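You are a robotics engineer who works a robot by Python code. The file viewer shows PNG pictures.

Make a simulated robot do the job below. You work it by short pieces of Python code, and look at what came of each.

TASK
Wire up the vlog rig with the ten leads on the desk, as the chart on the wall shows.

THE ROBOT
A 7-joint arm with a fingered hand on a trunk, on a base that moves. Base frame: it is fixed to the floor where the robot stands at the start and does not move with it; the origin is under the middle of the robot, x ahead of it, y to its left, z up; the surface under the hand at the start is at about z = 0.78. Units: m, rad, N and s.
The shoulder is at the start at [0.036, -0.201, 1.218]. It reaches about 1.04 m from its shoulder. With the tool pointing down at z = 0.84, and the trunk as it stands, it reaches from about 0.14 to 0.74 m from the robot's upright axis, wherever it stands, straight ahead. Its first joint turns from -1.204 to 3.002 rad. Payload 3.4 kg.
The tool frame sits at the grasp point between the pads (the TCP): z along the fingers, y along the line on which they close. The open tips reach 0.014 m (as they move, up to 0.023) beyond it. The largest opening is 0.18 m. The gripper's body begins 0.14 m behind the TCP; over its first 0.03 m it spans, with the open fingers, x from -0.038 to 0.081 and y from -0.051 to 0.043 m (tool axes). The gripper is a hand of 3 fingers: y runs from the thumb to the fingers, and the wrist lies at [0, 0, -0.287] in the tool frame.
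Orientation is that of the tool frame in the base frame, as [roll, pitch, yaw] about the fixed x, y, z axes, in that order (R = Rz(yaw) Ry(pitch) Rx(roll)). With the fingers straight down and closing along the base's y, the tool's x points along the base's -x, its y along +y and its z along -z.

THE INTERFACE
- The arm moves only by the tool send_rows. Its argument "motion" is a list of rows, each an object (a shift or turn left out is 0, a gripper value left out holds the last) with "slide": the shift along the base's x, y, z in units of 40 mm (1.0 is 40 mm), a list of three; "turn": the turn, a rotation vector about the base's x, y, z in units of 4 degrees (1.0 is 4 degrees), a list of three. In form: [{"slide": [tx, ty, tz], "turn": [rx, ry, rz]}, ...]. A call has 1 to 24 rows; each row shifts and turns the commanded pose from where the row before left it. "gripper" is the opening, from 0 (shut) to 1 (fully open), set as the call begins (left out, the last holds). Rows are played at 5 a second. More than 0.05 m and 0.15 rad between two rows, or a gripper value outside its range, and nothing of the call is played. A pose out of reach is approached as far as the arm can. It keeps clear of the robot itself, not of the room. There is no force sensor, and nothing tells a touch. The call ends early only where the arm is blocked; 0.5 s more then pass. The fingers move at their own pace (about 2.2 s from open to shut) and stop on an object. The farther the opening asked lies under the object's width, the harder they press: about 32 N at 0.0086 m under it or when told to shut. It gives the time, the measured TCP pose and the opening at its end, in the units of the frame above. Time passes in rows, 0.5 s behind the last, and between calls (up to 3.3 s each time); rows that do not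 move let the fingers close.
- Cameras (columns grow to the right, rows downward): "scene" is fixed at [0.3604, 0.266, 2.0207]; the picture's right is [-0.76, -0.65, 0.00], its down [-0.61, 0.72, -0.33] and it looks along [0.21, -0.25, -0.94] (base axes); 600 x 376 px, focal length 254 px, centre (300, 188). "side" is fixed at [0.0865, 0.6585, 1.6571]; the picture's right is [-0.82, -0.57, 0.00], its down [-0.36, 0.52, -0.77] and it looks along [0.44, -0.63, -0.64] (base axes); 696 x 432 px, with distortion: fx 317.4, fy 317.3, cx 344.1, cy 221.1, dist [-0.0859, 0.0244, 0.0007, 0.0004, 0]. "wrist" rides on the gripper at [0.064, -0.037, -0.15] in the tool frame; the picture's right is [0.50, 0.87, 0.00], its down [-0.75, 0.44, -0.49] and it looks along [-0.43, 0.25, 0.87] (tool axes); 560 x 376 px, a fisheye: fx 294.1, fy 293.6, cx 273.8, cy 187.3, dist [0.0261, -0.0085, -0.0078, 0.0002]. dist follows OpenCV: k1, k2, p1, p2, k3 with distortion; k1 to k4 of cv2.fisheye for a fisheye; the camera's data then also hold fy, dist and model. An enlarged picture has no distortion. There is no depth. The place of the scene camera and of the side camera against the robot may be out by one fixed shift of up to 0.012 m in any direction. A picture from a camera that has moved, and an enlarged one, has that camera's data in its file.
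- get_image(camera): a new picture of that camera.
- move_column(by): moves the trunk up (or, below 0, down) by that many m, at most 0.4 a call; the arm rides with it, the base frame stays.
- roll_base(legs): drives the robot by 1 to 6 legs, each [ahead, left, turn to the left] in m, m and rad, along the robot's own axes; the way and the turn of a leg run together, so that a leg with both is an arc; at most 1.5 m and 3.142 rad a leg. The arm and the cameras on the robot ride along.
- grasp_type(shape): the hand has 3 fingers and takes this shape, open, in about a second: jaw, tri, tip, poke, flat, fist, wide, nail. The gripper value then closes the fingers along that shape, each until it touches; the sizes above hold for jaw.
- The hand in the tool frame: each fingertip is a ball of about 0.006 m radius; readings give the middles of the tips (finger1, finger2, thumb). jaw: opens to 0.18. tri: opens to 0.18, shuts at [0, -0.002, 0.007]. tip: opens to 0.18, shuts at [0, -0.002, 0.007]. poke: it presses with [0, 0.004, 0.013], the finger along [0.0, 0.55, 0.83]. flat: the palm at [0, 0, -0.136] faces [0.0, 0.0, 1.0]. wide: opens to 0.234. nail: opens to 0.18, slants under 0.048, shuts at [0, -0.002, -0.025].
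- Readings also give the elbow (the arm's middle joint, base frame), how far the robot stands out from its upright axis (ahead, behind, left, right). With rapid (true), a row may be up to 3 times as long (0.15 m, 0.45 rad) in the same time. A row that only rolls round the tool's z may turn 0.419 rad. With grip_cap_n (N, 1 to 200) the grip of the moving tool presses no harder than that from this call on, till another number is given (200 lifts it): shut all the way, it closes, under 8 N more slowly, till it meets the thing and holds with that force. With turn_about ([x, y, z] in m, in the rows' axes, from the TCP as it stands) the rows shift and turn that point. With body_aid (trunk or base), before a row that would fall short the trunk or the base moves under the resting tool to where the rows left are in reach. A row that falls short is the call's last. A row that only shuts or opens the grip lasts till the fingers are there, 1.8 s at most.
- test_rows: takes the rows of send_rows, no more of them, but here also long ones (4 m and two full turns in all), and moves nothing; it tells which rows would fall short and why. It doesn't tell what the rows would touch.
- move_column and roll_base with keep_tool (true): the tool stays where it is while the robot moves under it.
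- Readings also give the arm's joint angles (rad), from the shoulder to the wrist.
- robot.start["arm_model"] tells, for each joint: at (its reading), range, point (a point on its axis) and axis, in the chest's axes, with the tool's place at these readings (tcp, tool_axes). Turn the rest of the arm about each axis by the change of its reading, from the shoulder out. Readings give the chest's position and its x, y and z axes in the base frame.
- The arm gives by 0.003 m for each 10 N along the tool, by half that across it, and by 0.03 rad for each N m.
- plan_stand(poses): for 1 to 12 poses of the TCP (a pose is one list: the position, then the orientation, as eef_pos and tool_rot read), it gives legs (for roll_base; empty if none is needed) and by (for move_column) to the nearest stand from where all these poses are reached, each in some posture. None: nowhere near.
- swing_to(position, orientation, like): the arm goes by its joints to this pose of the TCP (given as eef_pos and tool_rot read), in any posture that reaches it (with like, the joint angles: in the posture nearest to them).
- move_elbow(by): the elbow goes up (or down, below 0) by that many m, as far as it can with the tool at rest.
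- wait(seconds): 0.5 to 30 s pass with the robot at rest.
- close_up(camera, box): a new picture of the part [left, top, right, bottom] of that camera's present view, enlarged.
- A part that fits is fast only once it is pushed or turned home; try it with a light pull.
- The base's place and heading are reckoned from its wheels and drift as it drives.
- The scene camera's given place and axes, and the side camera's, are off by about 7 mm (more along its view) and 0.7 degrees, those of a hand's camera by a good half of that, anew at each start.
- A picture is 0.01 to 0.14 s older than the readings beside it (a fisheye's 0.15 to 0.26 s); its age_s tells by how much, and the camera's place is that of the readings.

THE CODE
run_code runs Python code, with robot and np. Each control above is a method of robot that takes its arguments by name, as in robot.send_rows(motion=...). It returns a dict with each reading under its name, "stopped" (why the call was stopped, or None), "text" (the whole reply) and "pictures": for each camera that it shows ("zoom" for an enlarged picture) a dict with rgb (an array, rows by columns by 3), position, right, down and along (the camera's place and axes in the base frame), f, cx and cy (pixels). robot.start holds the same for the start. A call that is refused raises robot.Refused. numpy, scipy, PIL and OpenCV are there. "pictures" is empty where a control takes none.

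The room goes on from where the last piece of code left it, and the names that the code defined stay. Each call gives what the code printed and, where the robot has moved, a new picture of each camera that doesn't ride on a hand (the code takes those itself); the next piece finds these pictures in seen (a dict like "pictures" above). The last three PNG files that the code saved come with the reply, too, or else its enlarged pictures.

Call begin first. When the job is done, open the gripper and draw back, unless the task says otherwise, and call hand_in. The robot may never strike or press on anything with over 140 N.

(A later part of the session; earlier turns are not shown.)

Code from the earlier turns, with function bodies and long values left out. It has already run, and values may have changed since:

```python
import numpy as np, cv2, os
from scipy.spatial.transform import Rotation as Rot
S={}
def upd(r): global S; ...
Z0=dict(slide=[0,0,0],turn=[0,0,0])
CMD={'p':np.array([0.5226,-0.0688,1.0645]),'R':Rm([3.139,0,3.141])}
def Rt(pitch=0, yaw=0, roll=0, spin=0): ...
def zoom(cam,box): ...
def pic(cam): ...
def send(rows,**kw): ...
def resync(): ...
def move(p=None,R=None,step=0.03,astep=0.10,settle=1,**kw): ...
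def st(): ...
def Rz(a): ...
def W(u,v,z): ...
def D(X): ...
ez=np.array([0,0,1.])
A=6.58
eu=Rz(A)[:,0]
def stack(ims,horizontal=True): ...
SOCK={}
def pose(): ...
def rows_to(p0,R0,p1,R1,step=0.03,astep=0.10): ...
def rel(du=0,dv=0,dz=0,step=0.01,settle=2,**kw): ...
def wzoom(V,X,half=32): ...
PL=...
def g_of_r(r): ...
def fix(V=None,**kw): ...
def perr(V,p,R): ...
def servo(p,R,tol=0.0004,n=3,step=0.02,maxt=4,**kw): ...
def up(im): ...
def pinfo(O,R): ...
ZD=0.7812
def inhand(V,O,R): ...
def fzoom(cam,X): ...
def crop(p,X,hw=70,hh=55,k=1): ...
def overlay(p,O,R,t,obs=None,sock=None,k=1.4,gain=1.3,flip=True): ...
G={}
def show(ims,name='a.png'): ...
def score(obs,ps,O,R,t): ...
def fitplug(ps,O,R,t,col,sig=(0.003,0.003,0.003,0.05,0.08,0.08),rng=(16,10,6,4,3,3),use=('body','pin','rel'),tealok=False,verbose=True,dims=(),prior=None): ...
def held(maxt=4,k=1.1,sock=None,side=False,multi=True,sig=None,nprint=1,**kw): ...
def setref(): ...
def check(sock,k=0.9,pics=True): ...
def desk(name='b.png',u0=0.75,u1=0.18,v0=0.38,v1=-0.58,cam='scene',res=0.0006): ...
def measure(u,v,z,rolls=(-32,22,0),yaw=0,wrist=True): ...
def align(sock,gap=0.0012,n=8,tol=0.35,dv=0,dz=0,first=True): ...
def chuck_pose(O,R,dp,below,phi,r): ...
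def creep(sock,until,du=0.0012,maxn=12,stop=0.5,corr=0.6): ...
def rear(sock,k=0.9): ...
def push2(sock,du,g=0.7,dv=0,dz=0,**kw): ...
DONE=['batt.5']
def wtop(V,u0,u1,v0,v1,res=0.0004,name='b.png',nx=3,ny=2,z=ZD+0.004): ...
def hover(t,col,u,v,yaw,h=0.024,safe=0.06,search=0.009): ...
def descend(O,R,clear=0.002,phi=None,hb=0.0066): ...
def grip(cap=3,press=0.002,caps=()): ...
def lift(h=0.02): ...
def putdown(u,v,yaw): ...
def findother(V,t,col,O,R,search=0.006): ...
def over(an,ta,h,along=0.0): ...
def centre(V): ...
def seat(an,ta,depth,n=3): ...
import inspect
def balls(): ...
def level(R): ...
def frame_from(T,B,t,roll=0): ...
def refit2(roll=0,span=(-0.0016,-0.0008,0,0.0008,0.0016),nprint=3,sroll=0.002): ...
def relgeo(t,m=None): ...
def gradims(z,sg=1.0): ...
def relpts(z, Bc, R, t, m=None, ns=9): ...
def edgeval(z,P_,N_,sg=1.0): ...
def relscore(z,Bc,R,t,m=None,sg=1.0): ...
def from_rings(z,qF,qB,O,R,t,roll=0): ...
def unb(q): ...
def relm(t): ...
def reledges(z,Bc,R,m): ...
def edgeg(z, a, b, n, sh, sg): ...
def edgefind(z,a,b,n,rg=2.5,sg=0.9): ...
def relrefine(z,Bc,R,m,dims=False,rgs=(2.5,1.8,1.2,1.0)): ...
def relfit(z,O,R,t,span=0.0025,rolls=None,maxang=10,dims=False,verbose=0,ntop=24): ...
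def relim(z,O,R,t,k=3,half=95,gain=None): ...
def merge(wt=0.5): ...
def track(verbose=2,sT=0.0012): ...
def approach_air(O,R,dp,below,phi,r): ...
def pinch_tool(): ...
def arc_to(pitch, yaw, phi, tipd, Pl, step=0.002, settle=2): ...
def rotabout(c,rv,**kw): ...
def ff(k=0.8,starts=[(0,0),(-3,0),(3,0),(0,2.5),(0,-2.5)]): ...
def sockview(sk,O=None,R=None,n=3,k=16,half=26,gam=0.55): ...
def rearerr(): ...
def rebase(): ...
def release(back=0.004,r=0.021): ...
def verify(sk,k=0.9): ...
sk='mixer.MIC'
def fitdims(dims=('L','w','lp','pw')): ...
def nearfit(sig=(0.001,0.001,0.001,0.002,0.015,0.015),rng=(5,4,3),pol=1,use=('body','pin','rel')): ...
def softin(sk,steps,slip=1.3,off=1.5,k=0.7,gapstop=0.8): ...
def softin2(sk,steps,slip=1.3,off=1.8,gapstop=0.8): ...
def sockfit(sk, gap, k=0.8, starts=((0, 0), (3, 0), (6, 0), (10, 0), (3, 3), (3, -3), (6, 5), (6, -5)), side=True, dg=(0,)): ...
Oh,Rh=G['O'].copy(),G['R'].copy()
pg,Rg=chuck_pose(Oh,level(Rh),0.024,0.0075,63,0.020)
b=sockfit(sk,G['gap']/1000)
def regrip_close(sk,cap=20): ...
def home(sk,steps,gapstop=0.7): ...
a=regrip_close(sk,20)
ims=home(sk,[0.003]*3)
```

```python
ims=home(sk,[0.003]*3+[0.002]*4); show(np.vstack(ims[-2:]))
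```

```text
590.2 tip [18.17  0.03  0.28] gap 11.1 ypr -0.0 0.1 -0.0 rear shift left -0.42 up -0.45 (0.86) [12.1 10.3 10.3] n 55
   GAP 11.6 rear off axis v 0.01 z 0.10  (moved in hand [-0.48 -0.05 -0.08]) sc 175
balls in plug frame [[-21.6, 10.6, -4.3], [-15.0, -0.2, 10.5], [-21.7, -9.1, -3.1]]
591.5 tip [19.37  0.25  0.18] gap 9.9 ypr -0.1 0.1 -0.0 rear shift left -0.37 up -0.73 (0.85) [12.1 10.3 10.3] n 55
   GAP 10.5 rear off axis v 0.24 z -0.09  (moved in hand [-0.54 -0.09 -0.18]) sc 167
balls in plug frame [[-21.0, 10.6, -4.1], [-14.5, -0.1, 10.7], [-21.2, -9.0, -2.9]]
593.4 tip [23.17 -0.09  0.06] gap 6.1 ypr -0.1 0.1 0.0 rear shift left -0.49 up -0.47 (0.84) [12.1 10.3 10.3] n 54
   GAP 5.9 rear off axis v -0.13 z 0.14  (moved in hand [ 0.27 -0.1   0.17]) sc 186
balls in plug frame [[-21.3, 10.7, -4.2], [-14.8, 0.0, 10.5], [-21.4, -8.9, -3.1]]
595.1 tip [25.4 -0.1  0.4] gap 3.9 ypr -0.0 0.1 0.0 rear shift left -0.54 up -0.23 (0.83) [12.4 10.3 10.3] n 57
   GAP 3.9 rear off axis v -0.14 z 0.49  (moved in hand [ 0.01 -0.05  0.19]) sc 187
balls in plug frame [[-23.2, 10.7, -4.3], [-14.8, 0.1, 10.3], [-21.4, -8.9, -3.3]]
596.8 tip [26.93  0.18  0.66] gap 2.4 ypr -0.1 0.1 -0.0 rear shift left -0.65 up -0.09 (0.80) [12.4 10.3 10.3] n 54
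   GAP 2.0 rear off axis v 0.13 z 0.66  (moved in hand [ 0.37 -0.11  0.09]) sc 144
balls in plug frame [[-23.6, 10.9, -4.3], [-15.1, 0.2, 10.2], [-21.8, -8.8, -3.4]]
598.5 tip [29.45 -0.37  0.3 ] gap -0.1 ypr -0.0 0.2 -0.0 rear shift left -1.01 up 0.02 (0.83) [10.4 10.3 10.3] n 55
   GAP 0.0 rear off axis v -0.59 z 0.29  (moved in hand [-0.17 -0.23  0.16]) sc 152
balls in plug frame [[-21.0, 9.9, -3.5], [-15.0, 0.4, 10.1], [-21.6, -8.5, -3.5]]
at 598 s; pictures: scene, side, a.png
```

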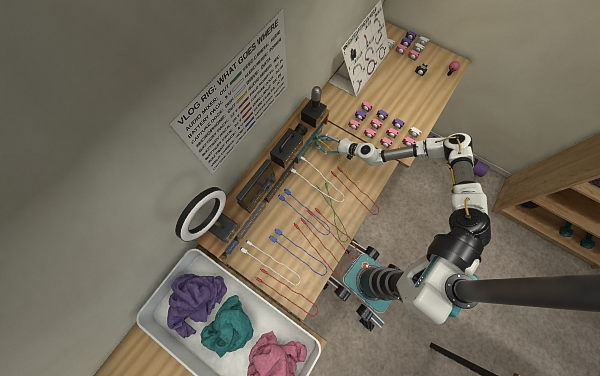

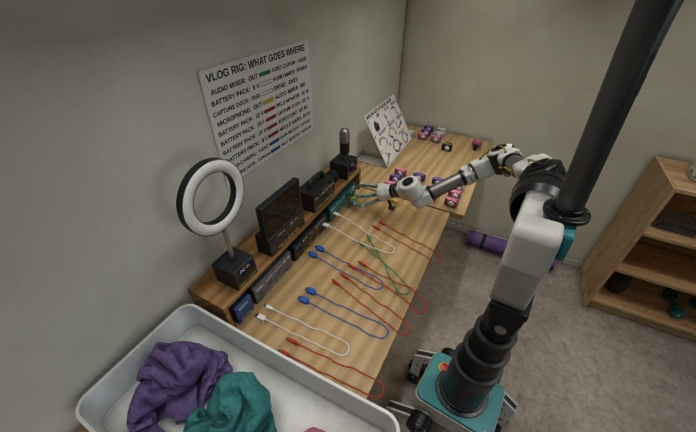

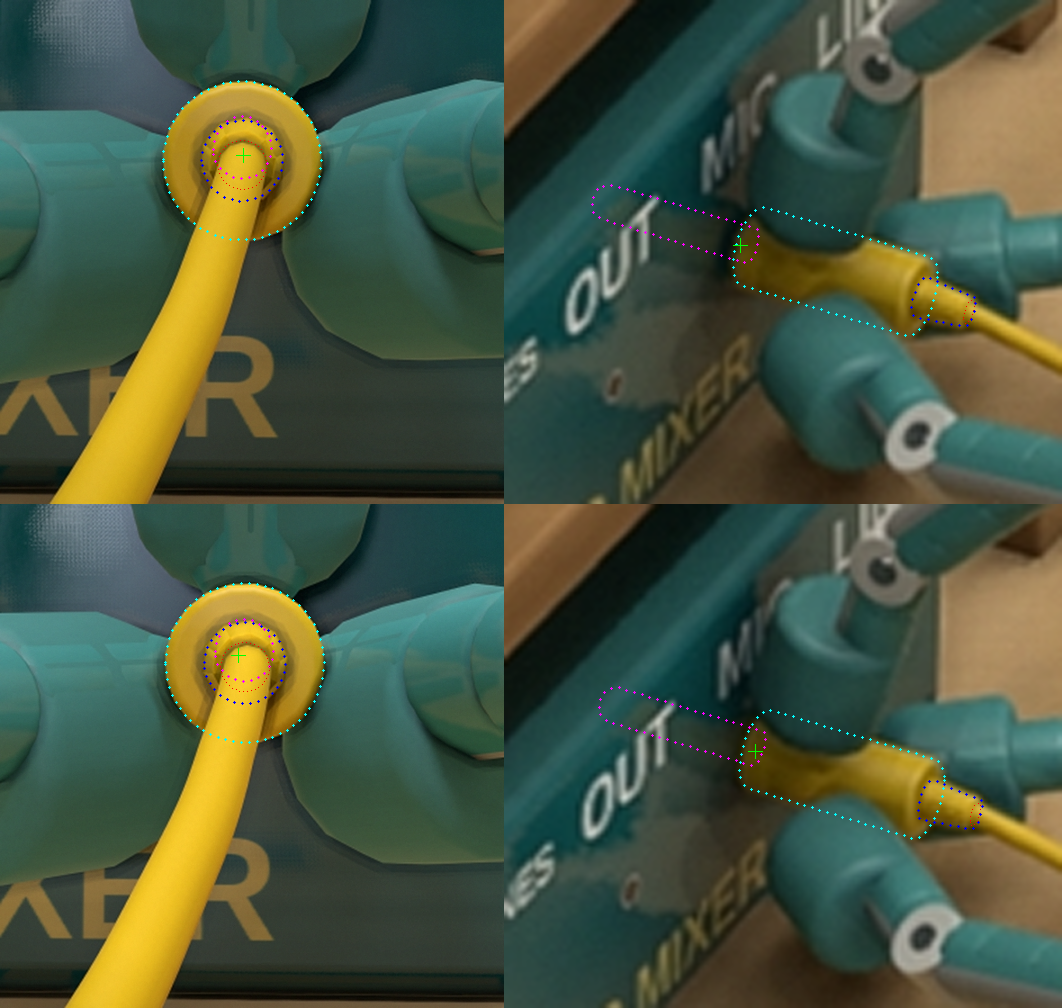

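```python
push2(sk,0.002); rebase(); release(); show(verify(sk))
```

```text
600.2 tip [29.56 -0.34  0.34] gap -0.3 ypr -0.1 0.2 -0.1 rear shift left -0.96 up -0.00 (0.84) [10.4 10.3 10.3] n 53
   GAP -0.1 rear off axis v -0.25 z 0.15  (moved in hand [-0.2  -0.   -0.02]) sc 161
balls in plug frame [[-20.8, 9.9, -3.5], [-14.8, 0.4, 10.1], [-21.4, -8.5, -3.5]]
VERIFY sc 385 O [ 703.8 -413.9  816.8] yaw 0.0 pitch(up) 0.5 roll -0.0 gap 0.3 [(378, np.float64(0.4)), (377, np.float64(0.4))]
at 606 s; pictures: scene, side, a.png
```

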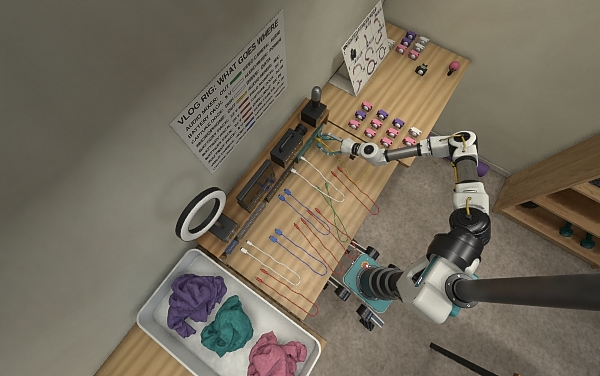

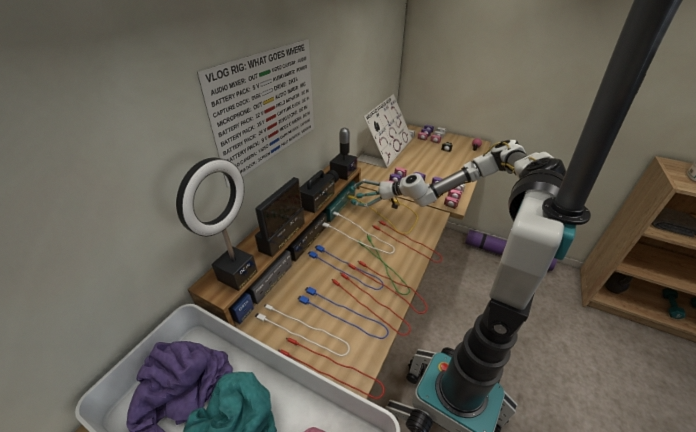

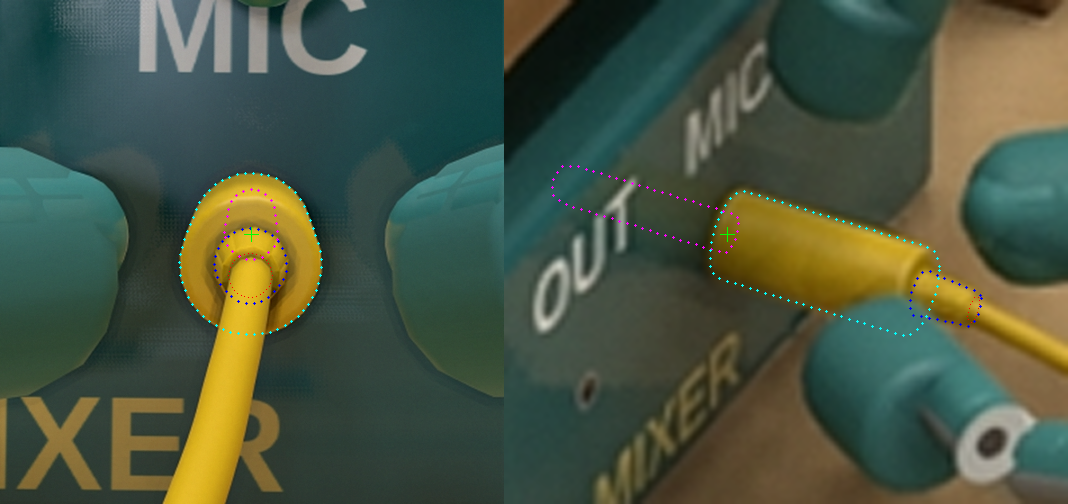

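```python
DONE.append('mixer.MIC')
rel(du=-0.03,dz=0.04); move(W(0.52,-0.30,0.97),Rt(52,A,0,30))
desk('b.png',0.75,0.22,-0.05,-0.62,cam='scene',res=0.0006)
print(SOCK['mic.OUT'])
```

```text
[ 0.7121 -0.4678  0.9317]
at 613 s; pictures: scene, side, b.png
```

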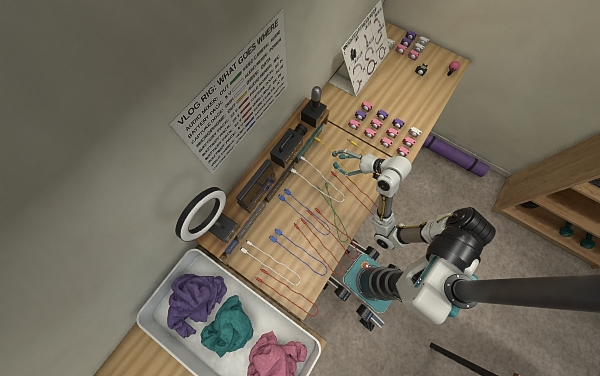

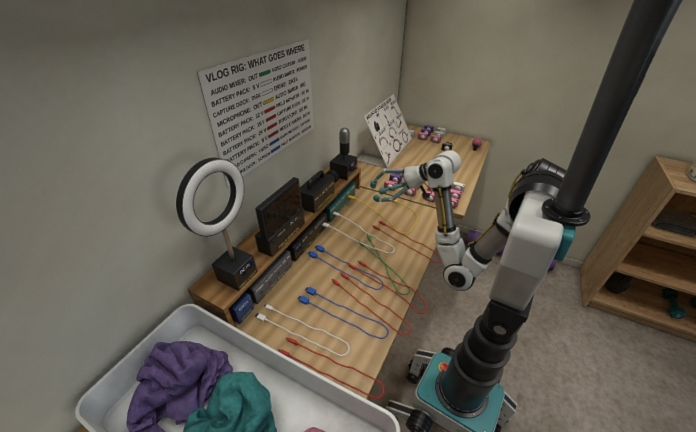

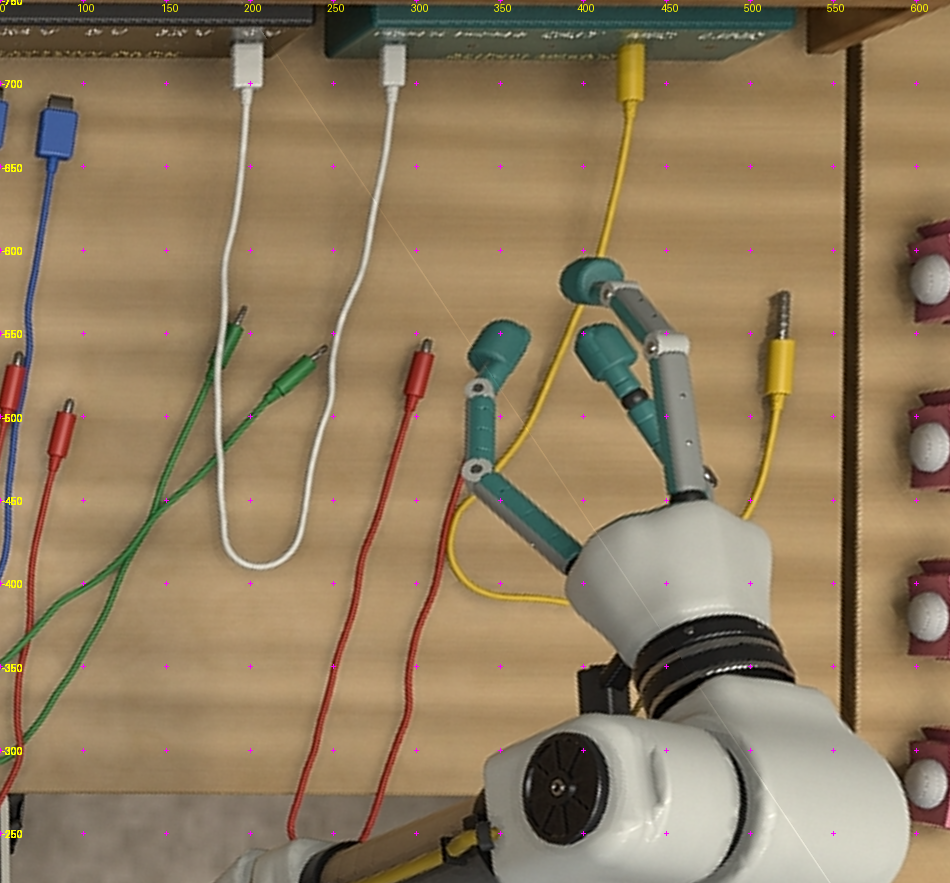

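```python
st(); print(D(np.array(S['elbow']))*1000); print(S['text'])
print([ (j.get('range')) for j in robot.start['arm_model']['joints']] if 'joints' in robot.start['arm_model'] else robot.start['arm_model'])
X=np.array(S['elbow']); z=zoom('side',[380,140,560,330]); show(z['rgb'])
```

```text
t 613.2 p [0.5482, -0.2389, 0.9716] w 0.0313 q [0.302, -0.18, 0.059, 2.515, -0.016, -1.854, -1.281] elb [0.1589, -0.1367, 0.8499] err [-2.75 -0.46  1.6 ] [ 0.11 -0.08 -0.05]
[ 142.1888 -154.0079  849.9   ]
t: 613.2
eef_pos: [0.5482, -0.2389, 0.9716]
tool_rot: [2.569, 0.751, 2.5]
width: 0.0313
shape: jaw
fingertips: [[0.0192, 0.011, 0.0063], [-0.0194, 0.0106, 0.0073], [0.0001, -0.0214, 0.0068]]
joint angles: [0.302, -0.18, 0.059, 2.515, -0.016, -1.854, -1.281]
elbow: [0.1589, -0.1367, 0.8499]
joints allow a turn about the tool's z of: [4.538, -1.745]
trunk travel left (down, up): [-0.319, 0.223]
robot x, y, heading: [0.007, -0.0002, -0.001]
stands out: [0.576, 0.256, 0.239, 0.314]
chest position: [0.0184, -0.0038, 1.211]
chest axes: [[0.9982, 0.0002, -0.0594], [0.0, 1.0, 0.0033], [0.0594, -0.0033, 0.9982]]
{'at': [1.54479, 0.50091, -1.09258, 1.57865, -1.64707, 2.01167, 2.61415], 'range': [[-1.15192, 2.96706], [-0.40143, 2.56563], [-2.56563, 2.56563], [0.03491, 2.51327], [-2.86234, 2.86234], [-2.00713, 2.00713], [-3.00197, 3.00197]], 'point': [[0.0156, -0.122, 0.0008], [0.0156, -0.1969, 0.0011], [0.1168, -0.2524, -0.001], [0.367, -0.3567, 0.0085], [0.4441, -0.2829, 0.059], [0.4907, -0.0601, 0.1636], [0.4939, -0.0604, 0.1087]], 'axis': [[-0.0002, -1.0, 0.0033], [-0.0225, -0.0033, -0.9997], [0.8768, -0.4804, -0.0181], [-0.2011, -0.4007, 0.8939], [0.4298, 0.7839, 0.4481], [-0.8624, 0.5035, -0.0535], [0.0585, -0.0058, -0.9983]], 'slides': [False, False, False, False, False, False, False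], 'tcp': [0.5075, -0.0618, -0.1231], 'tool_axes': [[-0.9983, 0.0001, -0.0585], [0.0005, 1.0, -0.0057], [0.0585, -0.0058, -0.9983]]}
at 613 s; pictures: a.png
```

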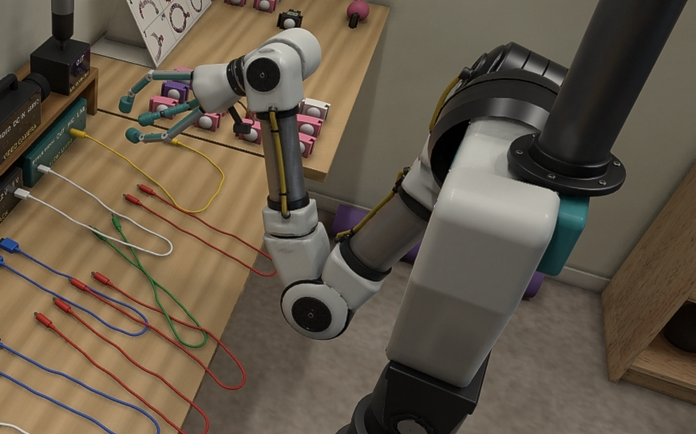

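```python
resync(); rel(du=0.025,dv=-0.05,dz=-0.01); st()
r=upd(robot.move_elbow(by=0.3)); print(r['stopped']); resync(); st()
```

```text
t 614.8 p [0.5792, -0.2856, 0.9601] w 0.0313 q [0.33, -0.105, 0.197, 2.403, 0.124, -1.785, -1.316] elb [0.1712, -0.163, 0.8563] err [ 0.44  0.11 -1.5 ] [ 0.03 -0.03  0.21]
None
t 618.4 p [0.5794, -0.2856, 0.96] w 0.0313 q [0.721, 1.395, -1.065, 2.442, 0.319, -0.981, 0.202] elb [0.1047, -0.5767, 1.1511] err [0. 0. 0.] [0. 0. 0.]
at 618 s; pictures: scene, side
```

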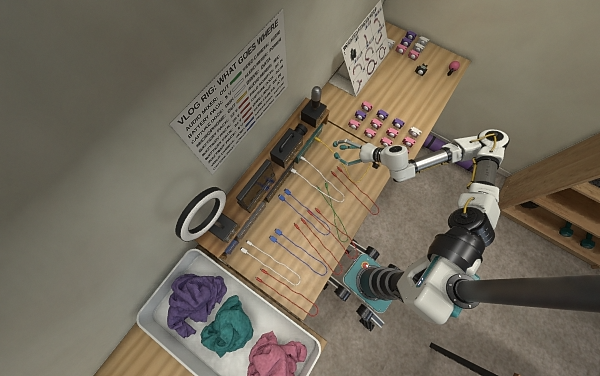

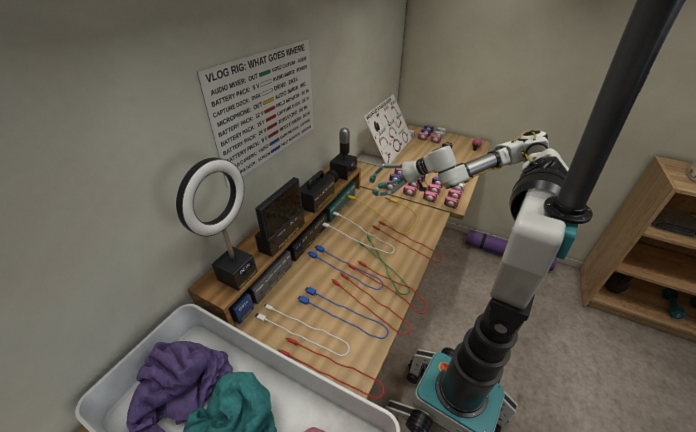

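```python
def shoulder():
    c=np.array(S['chest position']); Ax=np.array(S['chest axes']); return c+Ax.T@np.array([0.0156,-0.1969,0.0011])
def wdist(p,R): return np.linalg.norm(p-R[:,2]*0.287-shoulder())
print(wdist(*pose()))
DMIN=wdist(*pose())-0.004
def move(p=None,R=None,step=0.03,astep=0.10,settle=1,**kw):
    p=CMD['p'].copy() if p is None else np.array(p,float); R=CMD['R'] if R is None else R
    rv=Rot.from_matrix(R@CMD['R'].T).as_rotvec(); d=min(wdist(CMD['p']+(p-CMD['p'])*f,Rot.from_rotvec(rv*f).as_matrix()@CMD['R']) for f in np.linspace(0.1,1,10))
    if d<DMIN: raise RuntimeError('arm would fold: %.3f'%d)
    rows=rows_to(CMD['p'],CMD['R'],p,R,step,astep)+[Z0]*settle
    r=send(rows,**kw)
    if r['stopped']: resync()
    else: CMD['p'],CMD['R']=p,R
    if S['elbow'][2]<0.97: print('LOW ELBOW',S['elbow'])
    return r
sk='mic.OUT'
O,R,im=hover('j63','yellow',0.538,-0.517,-3); st()
show(im); z=fzoom('side',W(0.48,-0.55,0.82)); show(z['rgb'],'b.png')
```

```text
0.3487295459886606
 coarse [ 537.8 -520.    -3.5] -0.91
 fit 0body:171/171 0pin:30/30 0rel:34/40 sd [0.32 0.03 0.09 0.01 0.08 0.05]
O [ 537.  -519.9  788.6] yaw -3.5 pitch(up) -0.0 roll 0.0
t 622.9 p [0.5723, -0.454, 0.8257] w 0.0274 q [0.513, 1.559, -1.257, 1.881, -0.695, -0.346, 1.133] elb [0.0624, -0.5837, 1.1883] err [-0.28 -0.81 -1.75] [0.03 0.1  0.1 ]
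at 623 s; pictures: scene, side, a.png, b.png
```

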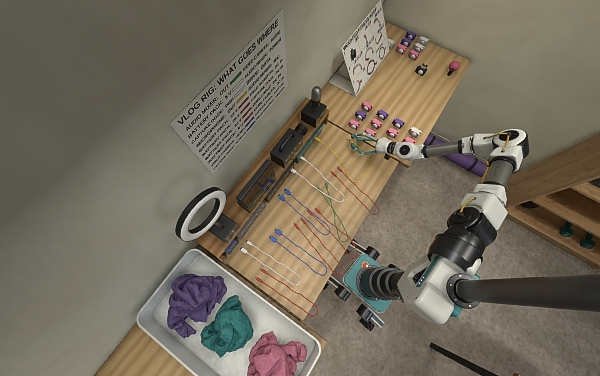

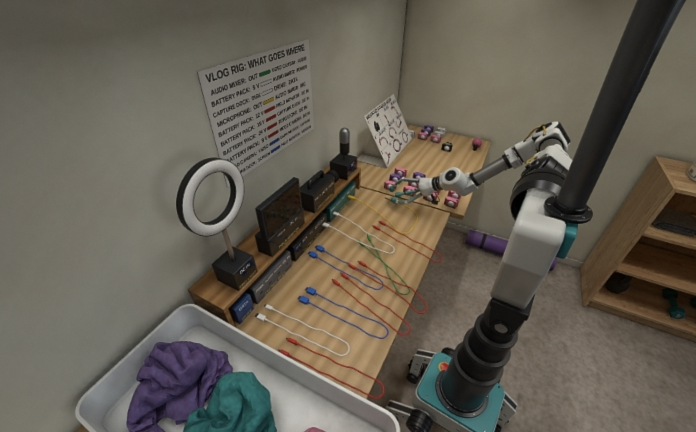

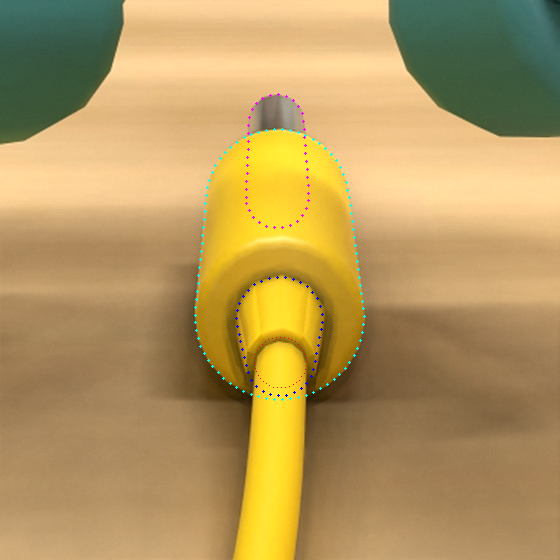

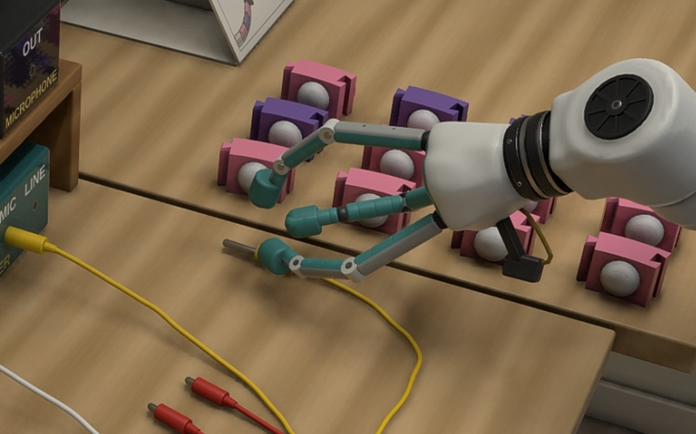

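```python
def px2desk(z,q,h=ZD):
    d=z['along']+z['right']*(q[0]-z['cx'])/z['f']+z['down']*(q[1]-z['cy'])/z['f']; return D(z['position']+d*(h-z['position'][2])/d[2])*1000
print(z['rgb'].shape)
for q in [(333,222),(398,236),(452,255),(583,296),(220,193)]: print(px2desk(z,q).round(0))
w=pic('wrist'); show(cv2.resize(up(w['rgb']),None,fx=2,fy=2))
```

```text
(434, 696, 3)
[ 502. -598.  781.]
[ 449. -604.  781.]
[ 402. -598.  781.]
[ 297. -593.  781.]
[ 599. -595.  781.]
at 623 s; pictures: a.png
```

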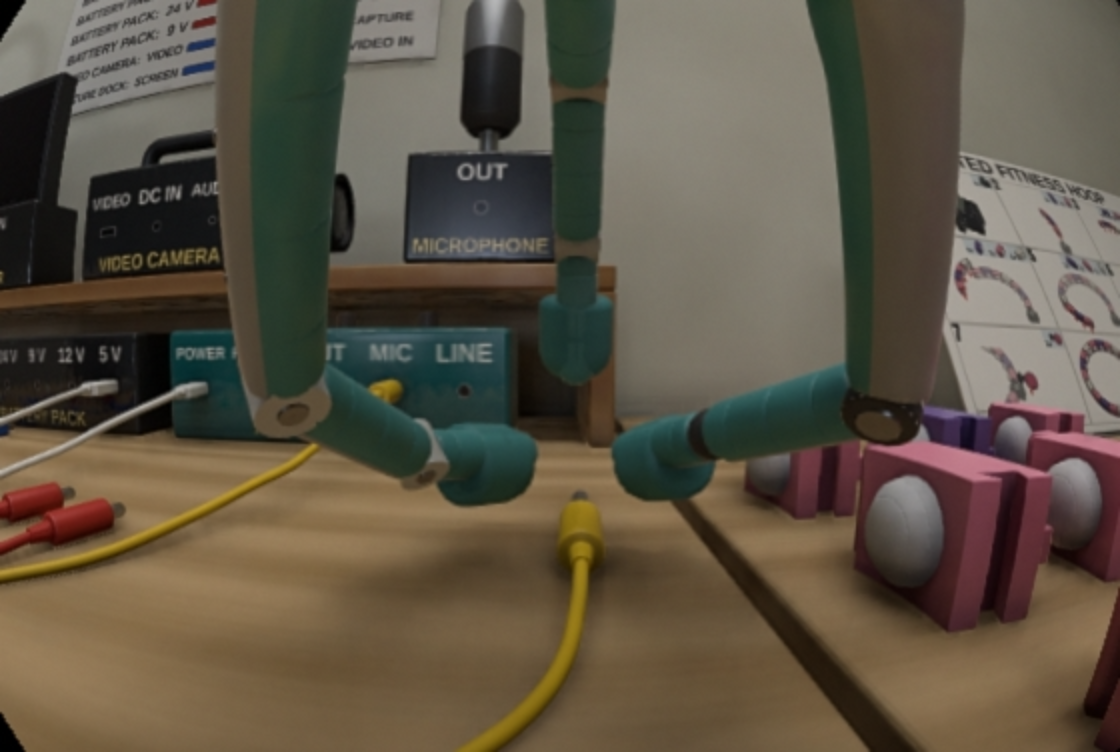

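```python
def pickup(O,R,cap=2,clear=0.0015):
    im2=descend(O,R,clear=clear); im3=grip(cap=cap,press=0.0); balls()
    rel(dz=-0.0015,step=0.001); rel(dz=0.0025,step=0.001,settle=0); b=lift(0.012); c=held(side=True,k=0.8); balls()
    return stack([im2,im3,c])
show(pickup(O,R))
```

```text
servo [-0.93 -0.36 -0.73] [ 0.09  0.21 -0.29] 35
 servo [ 0.78 -0.05  0.62] [-0.18 -0.05  0.25] 36
 down (array([-0.42, -0.09,  0.37]), array([-0.2 , -0.1 , -0.22])) [16.8 16.4 15.8]
 fit 0body:124/124 0rel:37/44 sd [0.38 0.04 0.05 0.01 0.11 0.08]
O [ 537.2 -520.   788.4] yaw -3.4 pitch(up) -0.1 roll 0.0
 fit 0body:91/95 0rel:40/45 sd [0.38 0.06 0.1  0.01 0.2  0.11]
gripped O [ 537.7 -520.8  788.2] yaw -4.4 pitch(up) -0.1 roll -0.0 [-0.56  0.13 -0.68] [13.6  7.2 12.5]
balls in plug frame [[-22.0, 12.8, 0.8], [-15.1, 1.1, 11.8], [-21.9, -10.0, -0.4]]
632.6 sides [13.8 12.5] top 6.4 z [7.4 7.1 7.7] 0.0127
632.6 sc 449 O [ 537.4 -520.9  797.1] yaw -3.8 pitch(up) -4.0 roll 0.1 [13.8  6.4 12.5] n 37
balls in plug frame [[-21.6, 13.1, 0.9], [-15.8, 0.2, 12.0], [-21.7, -9.8, 0.2]]
at 633 s; pictures: scene, side, a.png
```

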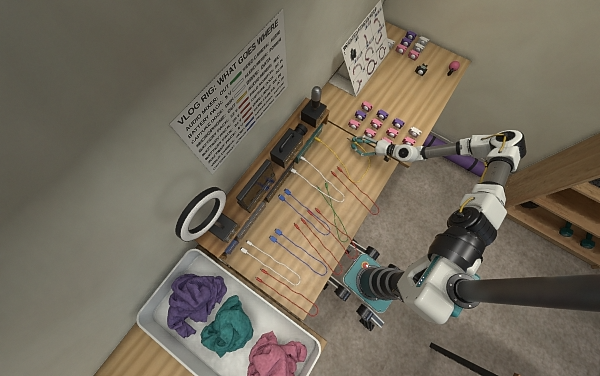

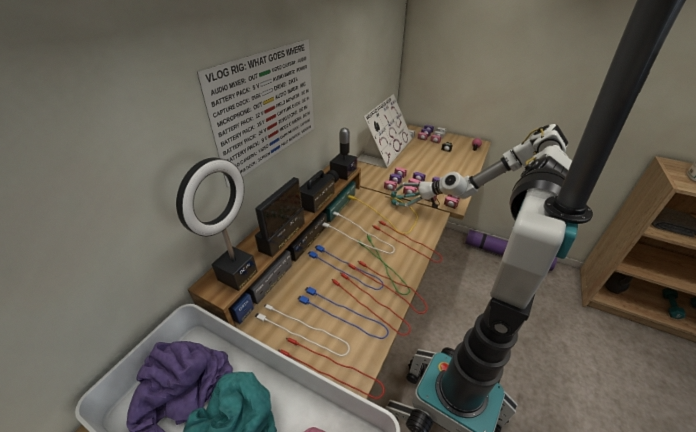

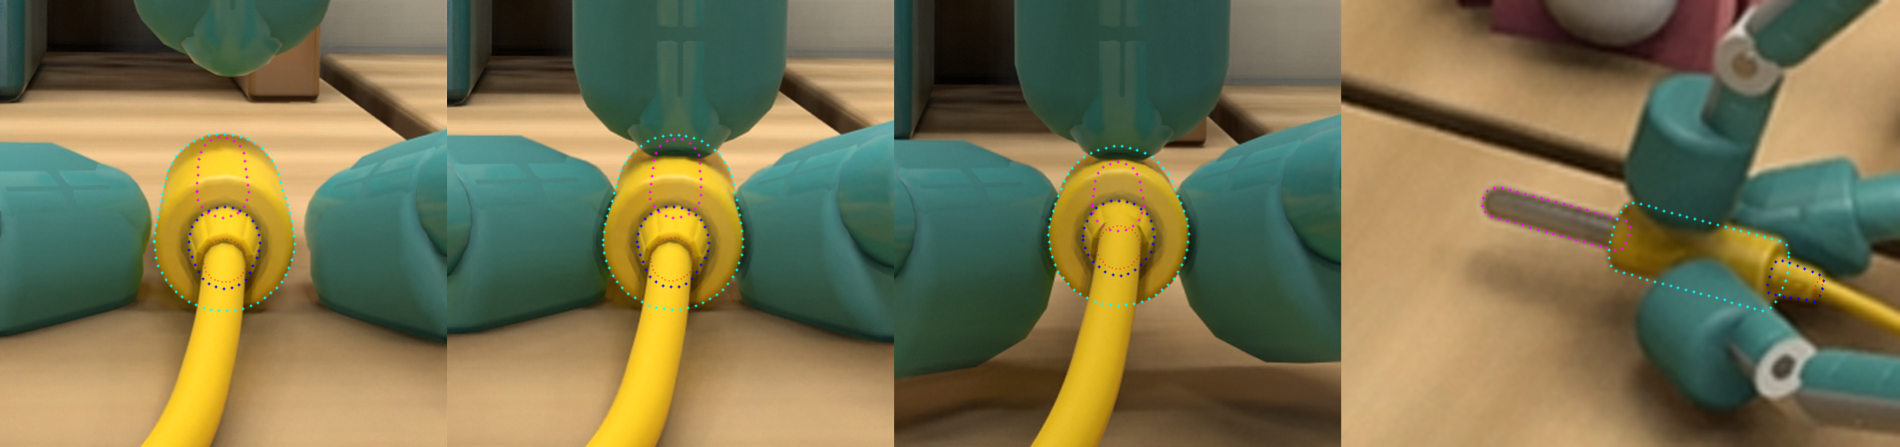

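```python
rel(dz=0.03,step=0.008,settle=0)
im=measure(0.625,SOCK[sk][1],0.932,rolls=(-25,18,0)); balls(); show(im); st()
```

```text
n [77, 79, 78]
 fit 0body:61/74 0rel:38/49 1body:28/28 1pin:58/58 2body:41/41 2pin:62/62 3body:33/33 3pin:60/60 sd [0.11 0.04 0.04 0.01 0.09 0.09]
sc 1071 O [ 625.3 -467.5  932.1] yaw -2.4 pitch(up) 1.6 roll -0.0
sc 1066 O [ 625.3 -467.5  932.2] yaw -2.4 pitch(up) 1.6 roll 0.1
sc 1062 O [ 625.3 -467.5  932.1] yaw -2.4 pitch(up) 1.6 roll 0.2
[12.6  6.4 12.5]
balls in plug frame [[-22.1, 11.9, 1.2], [-16.5, 0.4, 12.3], [-22.3, -9.8, 0.6]]
t 645.9 p [0.6478, -0.3952, 0.9406] w 0.0119 q [0.675, 1.477, -1.117, 2.066, 0.042, -0.476, 0.382] elb [0.0831, -0.5808, 1.1717] err [-0.82 -0.94 -1.26] [-0.06 -0.    0.05]
at 646 s; pictures: scene, side, a.png
```

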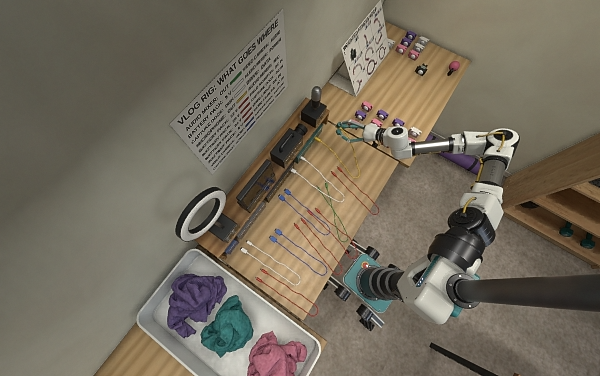

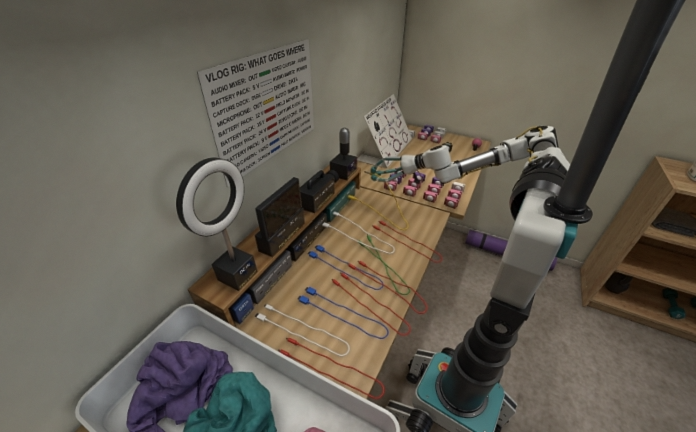

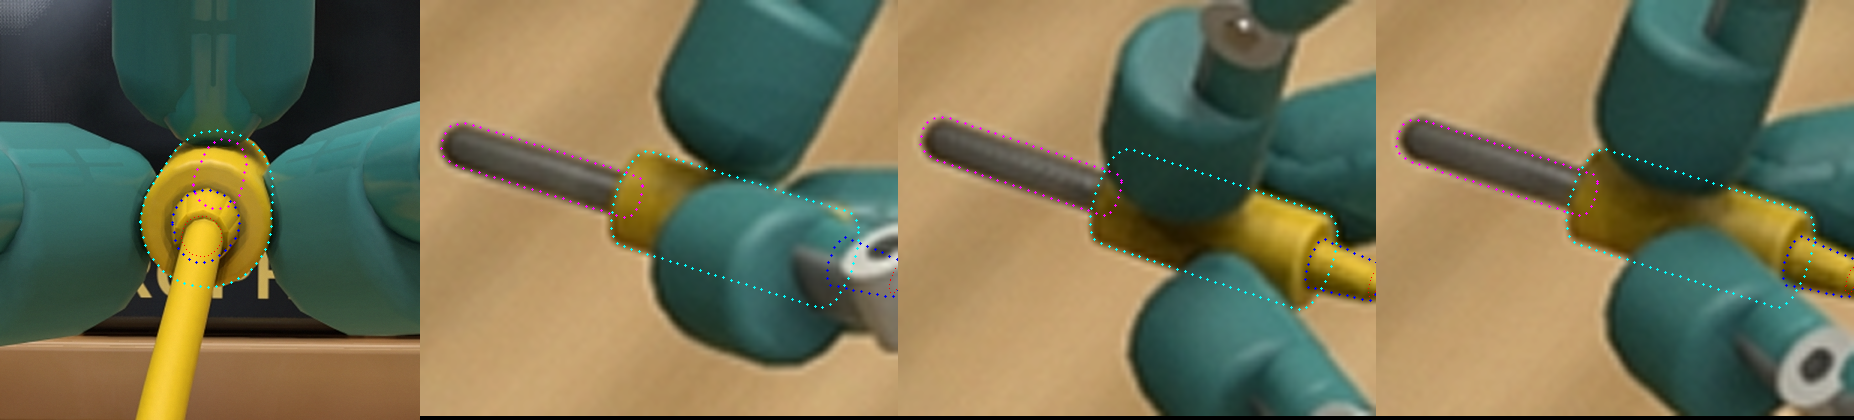

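```python
align(sk,gap=0.002); a=check(sk); O1,R1=nearfit(); show(a); show(sockview(sk,O1,R1,half=34,k=10),'b.png')
```

```text
647.4 tip [-15.13  -0.55   0.99] gap 44.4 ypr -0.3 0.4 0.2 rear shift left -0.03 up -0.19 (0.98) [12.6  5.4 12.5] n 64
648.7 tip [-0.12  0.18 -0.93] gap 29.4 ypr 0.4 -0.2 0.0 rear shift left -0.06 up -0.24 (0.99) [12.6  5.4 12.5] n 60
649.4 tip [-1.2   0.22 -0.58] gap 30.5 ypr 0.4 -0.2 -0.0 rear shift left -0.07 up -0.23 (0.99) [12.6  5.4 12.5] n 60
650.1 tip [-1.95  0.01 -0.26] gap 31.3 ypr 0.4 -0.2 -0.0 rear shift left -0.05 up -0.23 (0.99) [12.6  5.4 12.5] n 60
650.1 tip [-1.95  0.01 -0.26] gap 31.2 ypr 0.4 -0.2 -0.0 rear shift left -0.05 up -0.23 (0.99) [12.6  5.4 12.5] n 60
 fit 0body:63/67 0rel:42/53 1body:29/31 1pin:56/57 sd [0.17 0.06 0.06 0.01 0.12 0.11]
O [ 680.4 -468.2  931.9] yaw 0.2 pitch(up) 0.7 roll -0.0 tip [-2.42 -0.28  0.56]
at 650 s; pictures: scene, side, a.png, b.png
```

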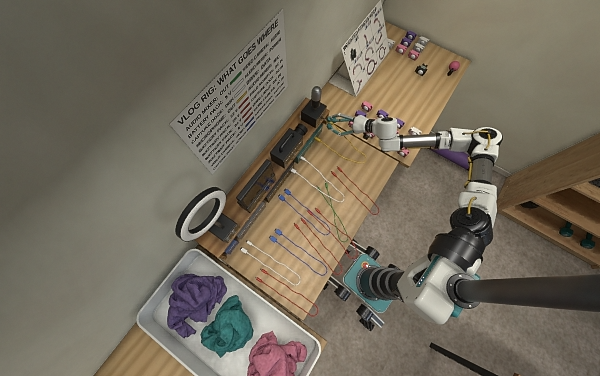

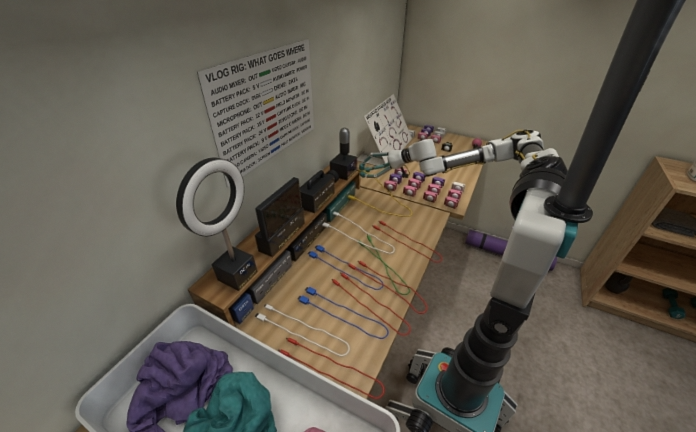

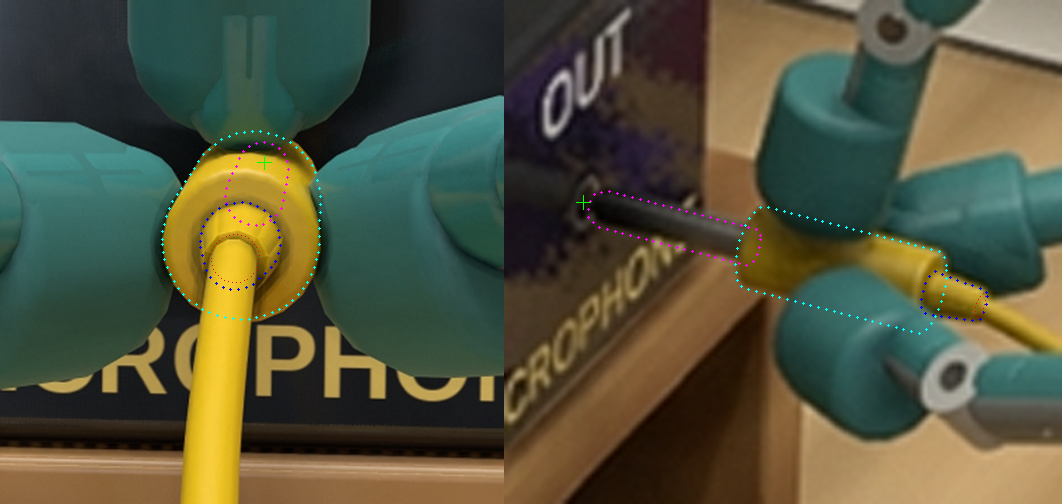

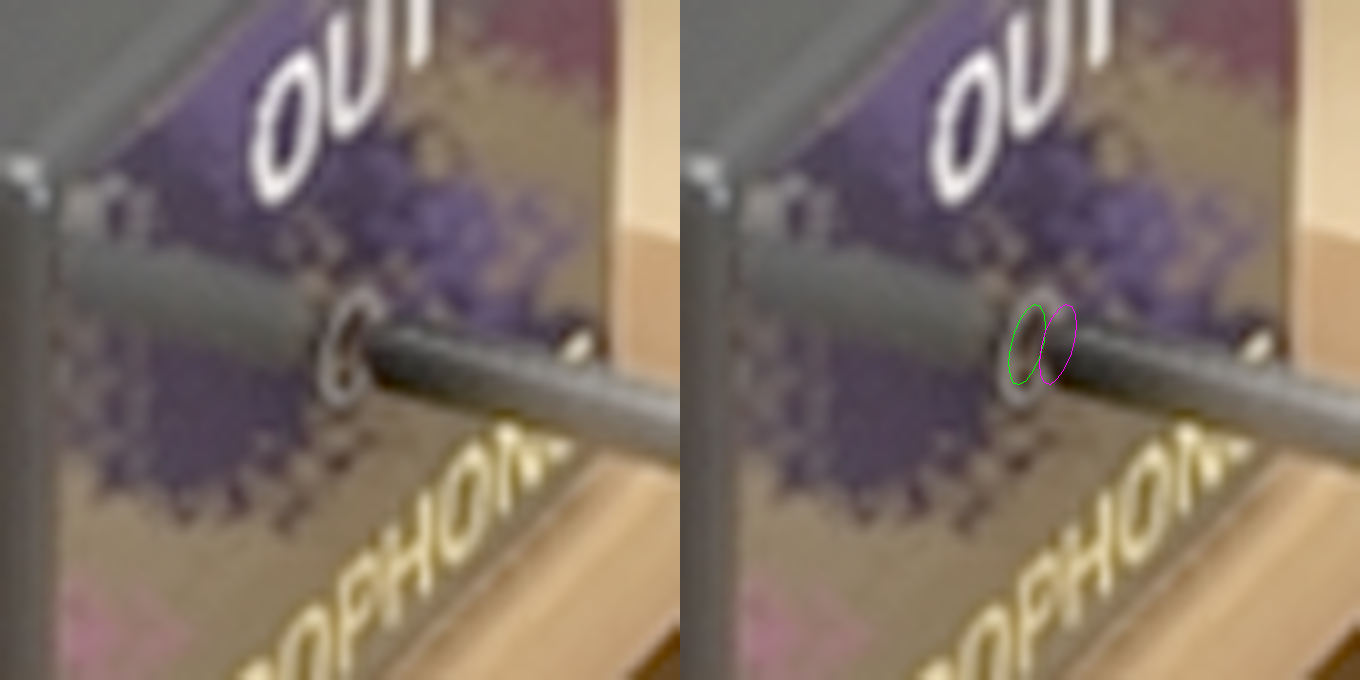

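```python
exec(inspect.getsource(align).replace("step=0.01,settle=2); check","step=0.008,settle=5); check").replace("s[0]-lp-0.004,","s[0]-lp-0.005,").replace("step=0.004,settle=3","step=0.003,settle=4"))
G['H']=inhand(G['V'],O1,R1); setref(); G['roff']=np.zeros(3); check(sk,pics=False)
ims=softin(sk,[0.0012]*3+[0.002]*2); ims+=softin2(sk,[0.002]*3,slip=0.9); rebase(); show(np.vstack(ims[-1:]))
```

```text
650.1 tip [-2.43 -0.28  0.56] gap 31.7 ypr 0.2 0.7 -0.0 rear shift left 0.00 up 0.00 (1.00) [12.6  5.4 12.5] n 60
651.0 tip [-2.4  -0.31  1.11] gap 31.7 ypr 0.2 0.7 -0.0 rear shift left -0.01 up -0.03 (0.99) [12.6  5.4 12.5] n 60
   GAP 31.5 rear off axis v -0.47 z 0.31  (moved in hand [ 0.23  0.02 -0.05]) sc 185
651.9 tip [-1.06 -0.24  0.51] gap 30.4 ypr 0.2 0.7 -0.0 rear shift left -0.01 up -0.04 (0.99) [12.6  5.4 12.5] n 60
   GAP 30.1 rear off axis v -0.43 z -0.29  (moved in hand [ 0.24  0.02 -0.05]) sc 184
652.8 tip [ 0.16 -0.08 -0.04] gap 29.1 ypr 0.2 0.7 0.0 rear shift left -0.01 up -0.05 (0.98) [12.6  5.4 12.5] n 60
   GAP 28.6 rear off axis v -0.24 z -0.95  (moved in hand [ 0.55  0.04 -0.16]) sc 167
653.9 tip [2.04 0.08 0.69] gap 27.3 ypr 0.2 0.7 -0.0 rear shift left -0.01 up -0.05 (0.98) [12.6  5.4 12.5] n 60
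   GAP 26.7 rear off axis v -0.08 z -0.26  (moved in hand [ 0.53  0.05 -0.18]) sc 170
655.0 tip [ 3.97 -0.15  0.36] gap 25.3 ypr 0.2 0.7 -0.0 rear shift left -0.01 up -0.08 (0.99) [12.6  5.4 12.5] n 59
   GAP 25.1 rear off axis v -0.33 z -0.49  (moved in hand [ 0.28  0.01 -0.1 ]) sc 201
656.1 tip [ 6.08 -0.23  0.5 ] gap 23.2 ypr 0.2 0.7 -0.0 rear shift left -0.02 up -0.11 (0.98) [12.6  5.4 12.5] n 63
   GAP 23.1 rear off axis v -0.41 z -0.37  (moved in hand [ 0.12  0.   -0.11]) sc 160
657.2 tip [8.24 1.93 0.21] gap 21.1 ypr 0.2 0.7 -0.0 rear shift left 0.39 up -0.10 (0.98) [12.6  5.4 12.5] n 64
   GAP 20.8 rear off axis v 2.03 z -0.68  (moved in hand [ 0.28  0.27 -0.15]) sc 157
658.3 tip [ 9.96 -0.05  1.13] gap 19.3 ypr 0.2 0.7 -0.0 rear shift left -0.04 up -0.25 (0.98) [12.6  5.4 12.5] n 60
   GAP 19.6 rear off axis v -0.27 z 0.08  (moved in hand [-0.24 -0.04 -0.33]) sc 153
balls in plug frame [[-21.4, 12.1, 1.4], [-15.5, 0.9, 11.3], [-21.5, -9.7, 0.9]]
at 658 s; pictures: scene, side, a.png
```

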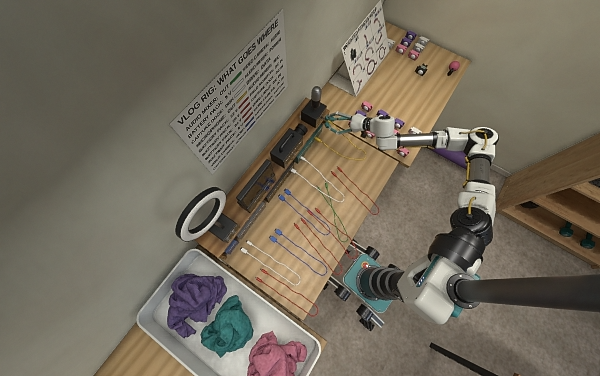

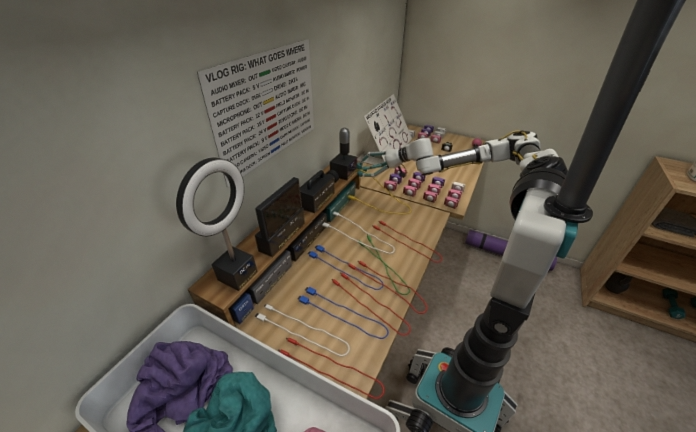

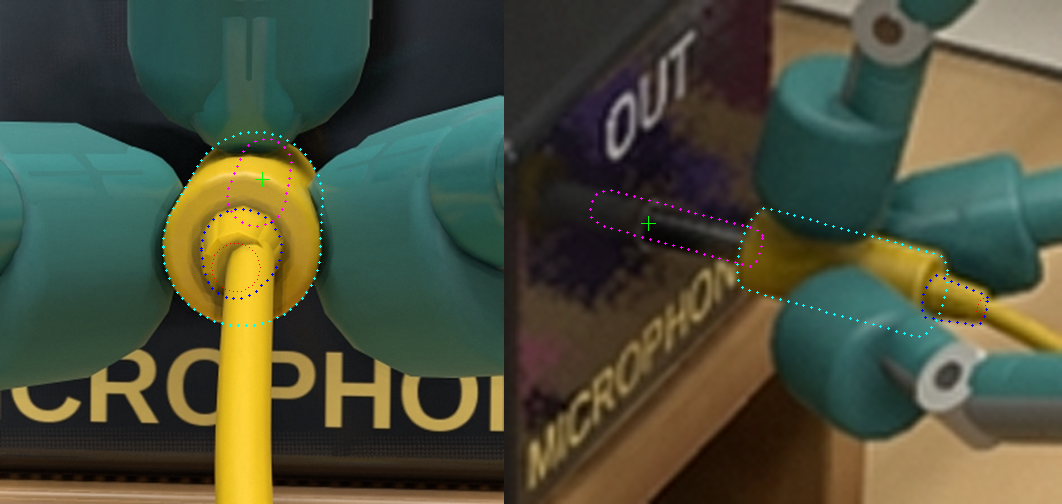

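```python
def regrip_pose(sk,phi,dp,below,r=0.019):
    # dp, below: wanted place of the side pads at contact
    t=G['t']; rc=(PL[t]['w']/2+0.005)/0.866*(0.92 if PL[t]['kind']=='cyl' else 1); Oh,Rh=G['O'].copy(),level(G['R'])
    pg,Rg=chuck_pose(Oh,Rh,dp,below,phi,rc)
    V=servo(pg,Rg,n=3,step=0.003,tol=0.0006)
    b=sockfit(sk,G['gap']/1000); G['H']=inhand(G['V'],G['O'],G['R']); balls(); return b
softin2(sk,[0.0015]); rebase()
send([Z0],gripper=g_of_r(0.019)); send([Z0]); a=sockfit(sk,G['gap']/1000)
b=regrip_pose(sk,68,0.023,0.004)
c=regrip_close(sk,20); show(np.vstack([stack([a,b])[:, :1792]])); show(c,'b.png')
```

```text
659.3 tip [10.42 -0.4   1.57] gap 18.9 ypr 0.2 0.7 -0.0 rear shift left -0.14 up -0.23 (0.98) [12.6  6.1 12.5] n 58
   GAP 18.8 rear off axis v -0.64 z 0.76  (moved in hand [ 0.09 -0.07 -0.09]) sc 132
balls in plug frame [[-21.5, 12.2, 1.5], [-17.3, 1.5, 13.3], [-21.6, -9.6, 1.0]]
SOCKFIT sc 303 O [ 692.9 -467.9  931.3] yaw 0.2 pitch(up) 1.5 roll 0.1 mouth [-0.08  0.06] gap 19.2
 servo [ 0.1  -0.64 -1.01] [-0.13  0.19  0.07] 42
 servo [-0.48  0.03  0.1 ] [-0.02 -0.13 -0.07] 42
SOCKFIT sc 354 O [ 693.3 -467.8  930.8] yaw 0.3 pitch(up) 0.9 roll -0.0 mouth [ 0.14 -0.63] gap 18.9
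balls in plug frame [[-23.4, 17.0, -7.3], [-12.9, 0.4, 20.2], [-24.8, -17.0, -7.0]]
665.7 tip [10.41  0.03 -0.94] gap 18.9 ypr 0.0 -0.0 0.0 rear shift left -0.00 up -0.00 (1.00) [12.1  9.1 11.1] n 50
   GAP 20.0 rear off axis v 0.20 z -1.02  (moved in hand [-1.16  0.17 -0.08]) sc 107
balls in plug frame [[-21.2, 11.4, -1.4], [-18.3, 0.6, 11.6], [-23.2, -9.6, -2.3]]
at 666 s; pictures: scene, side, a.png, b.png
```

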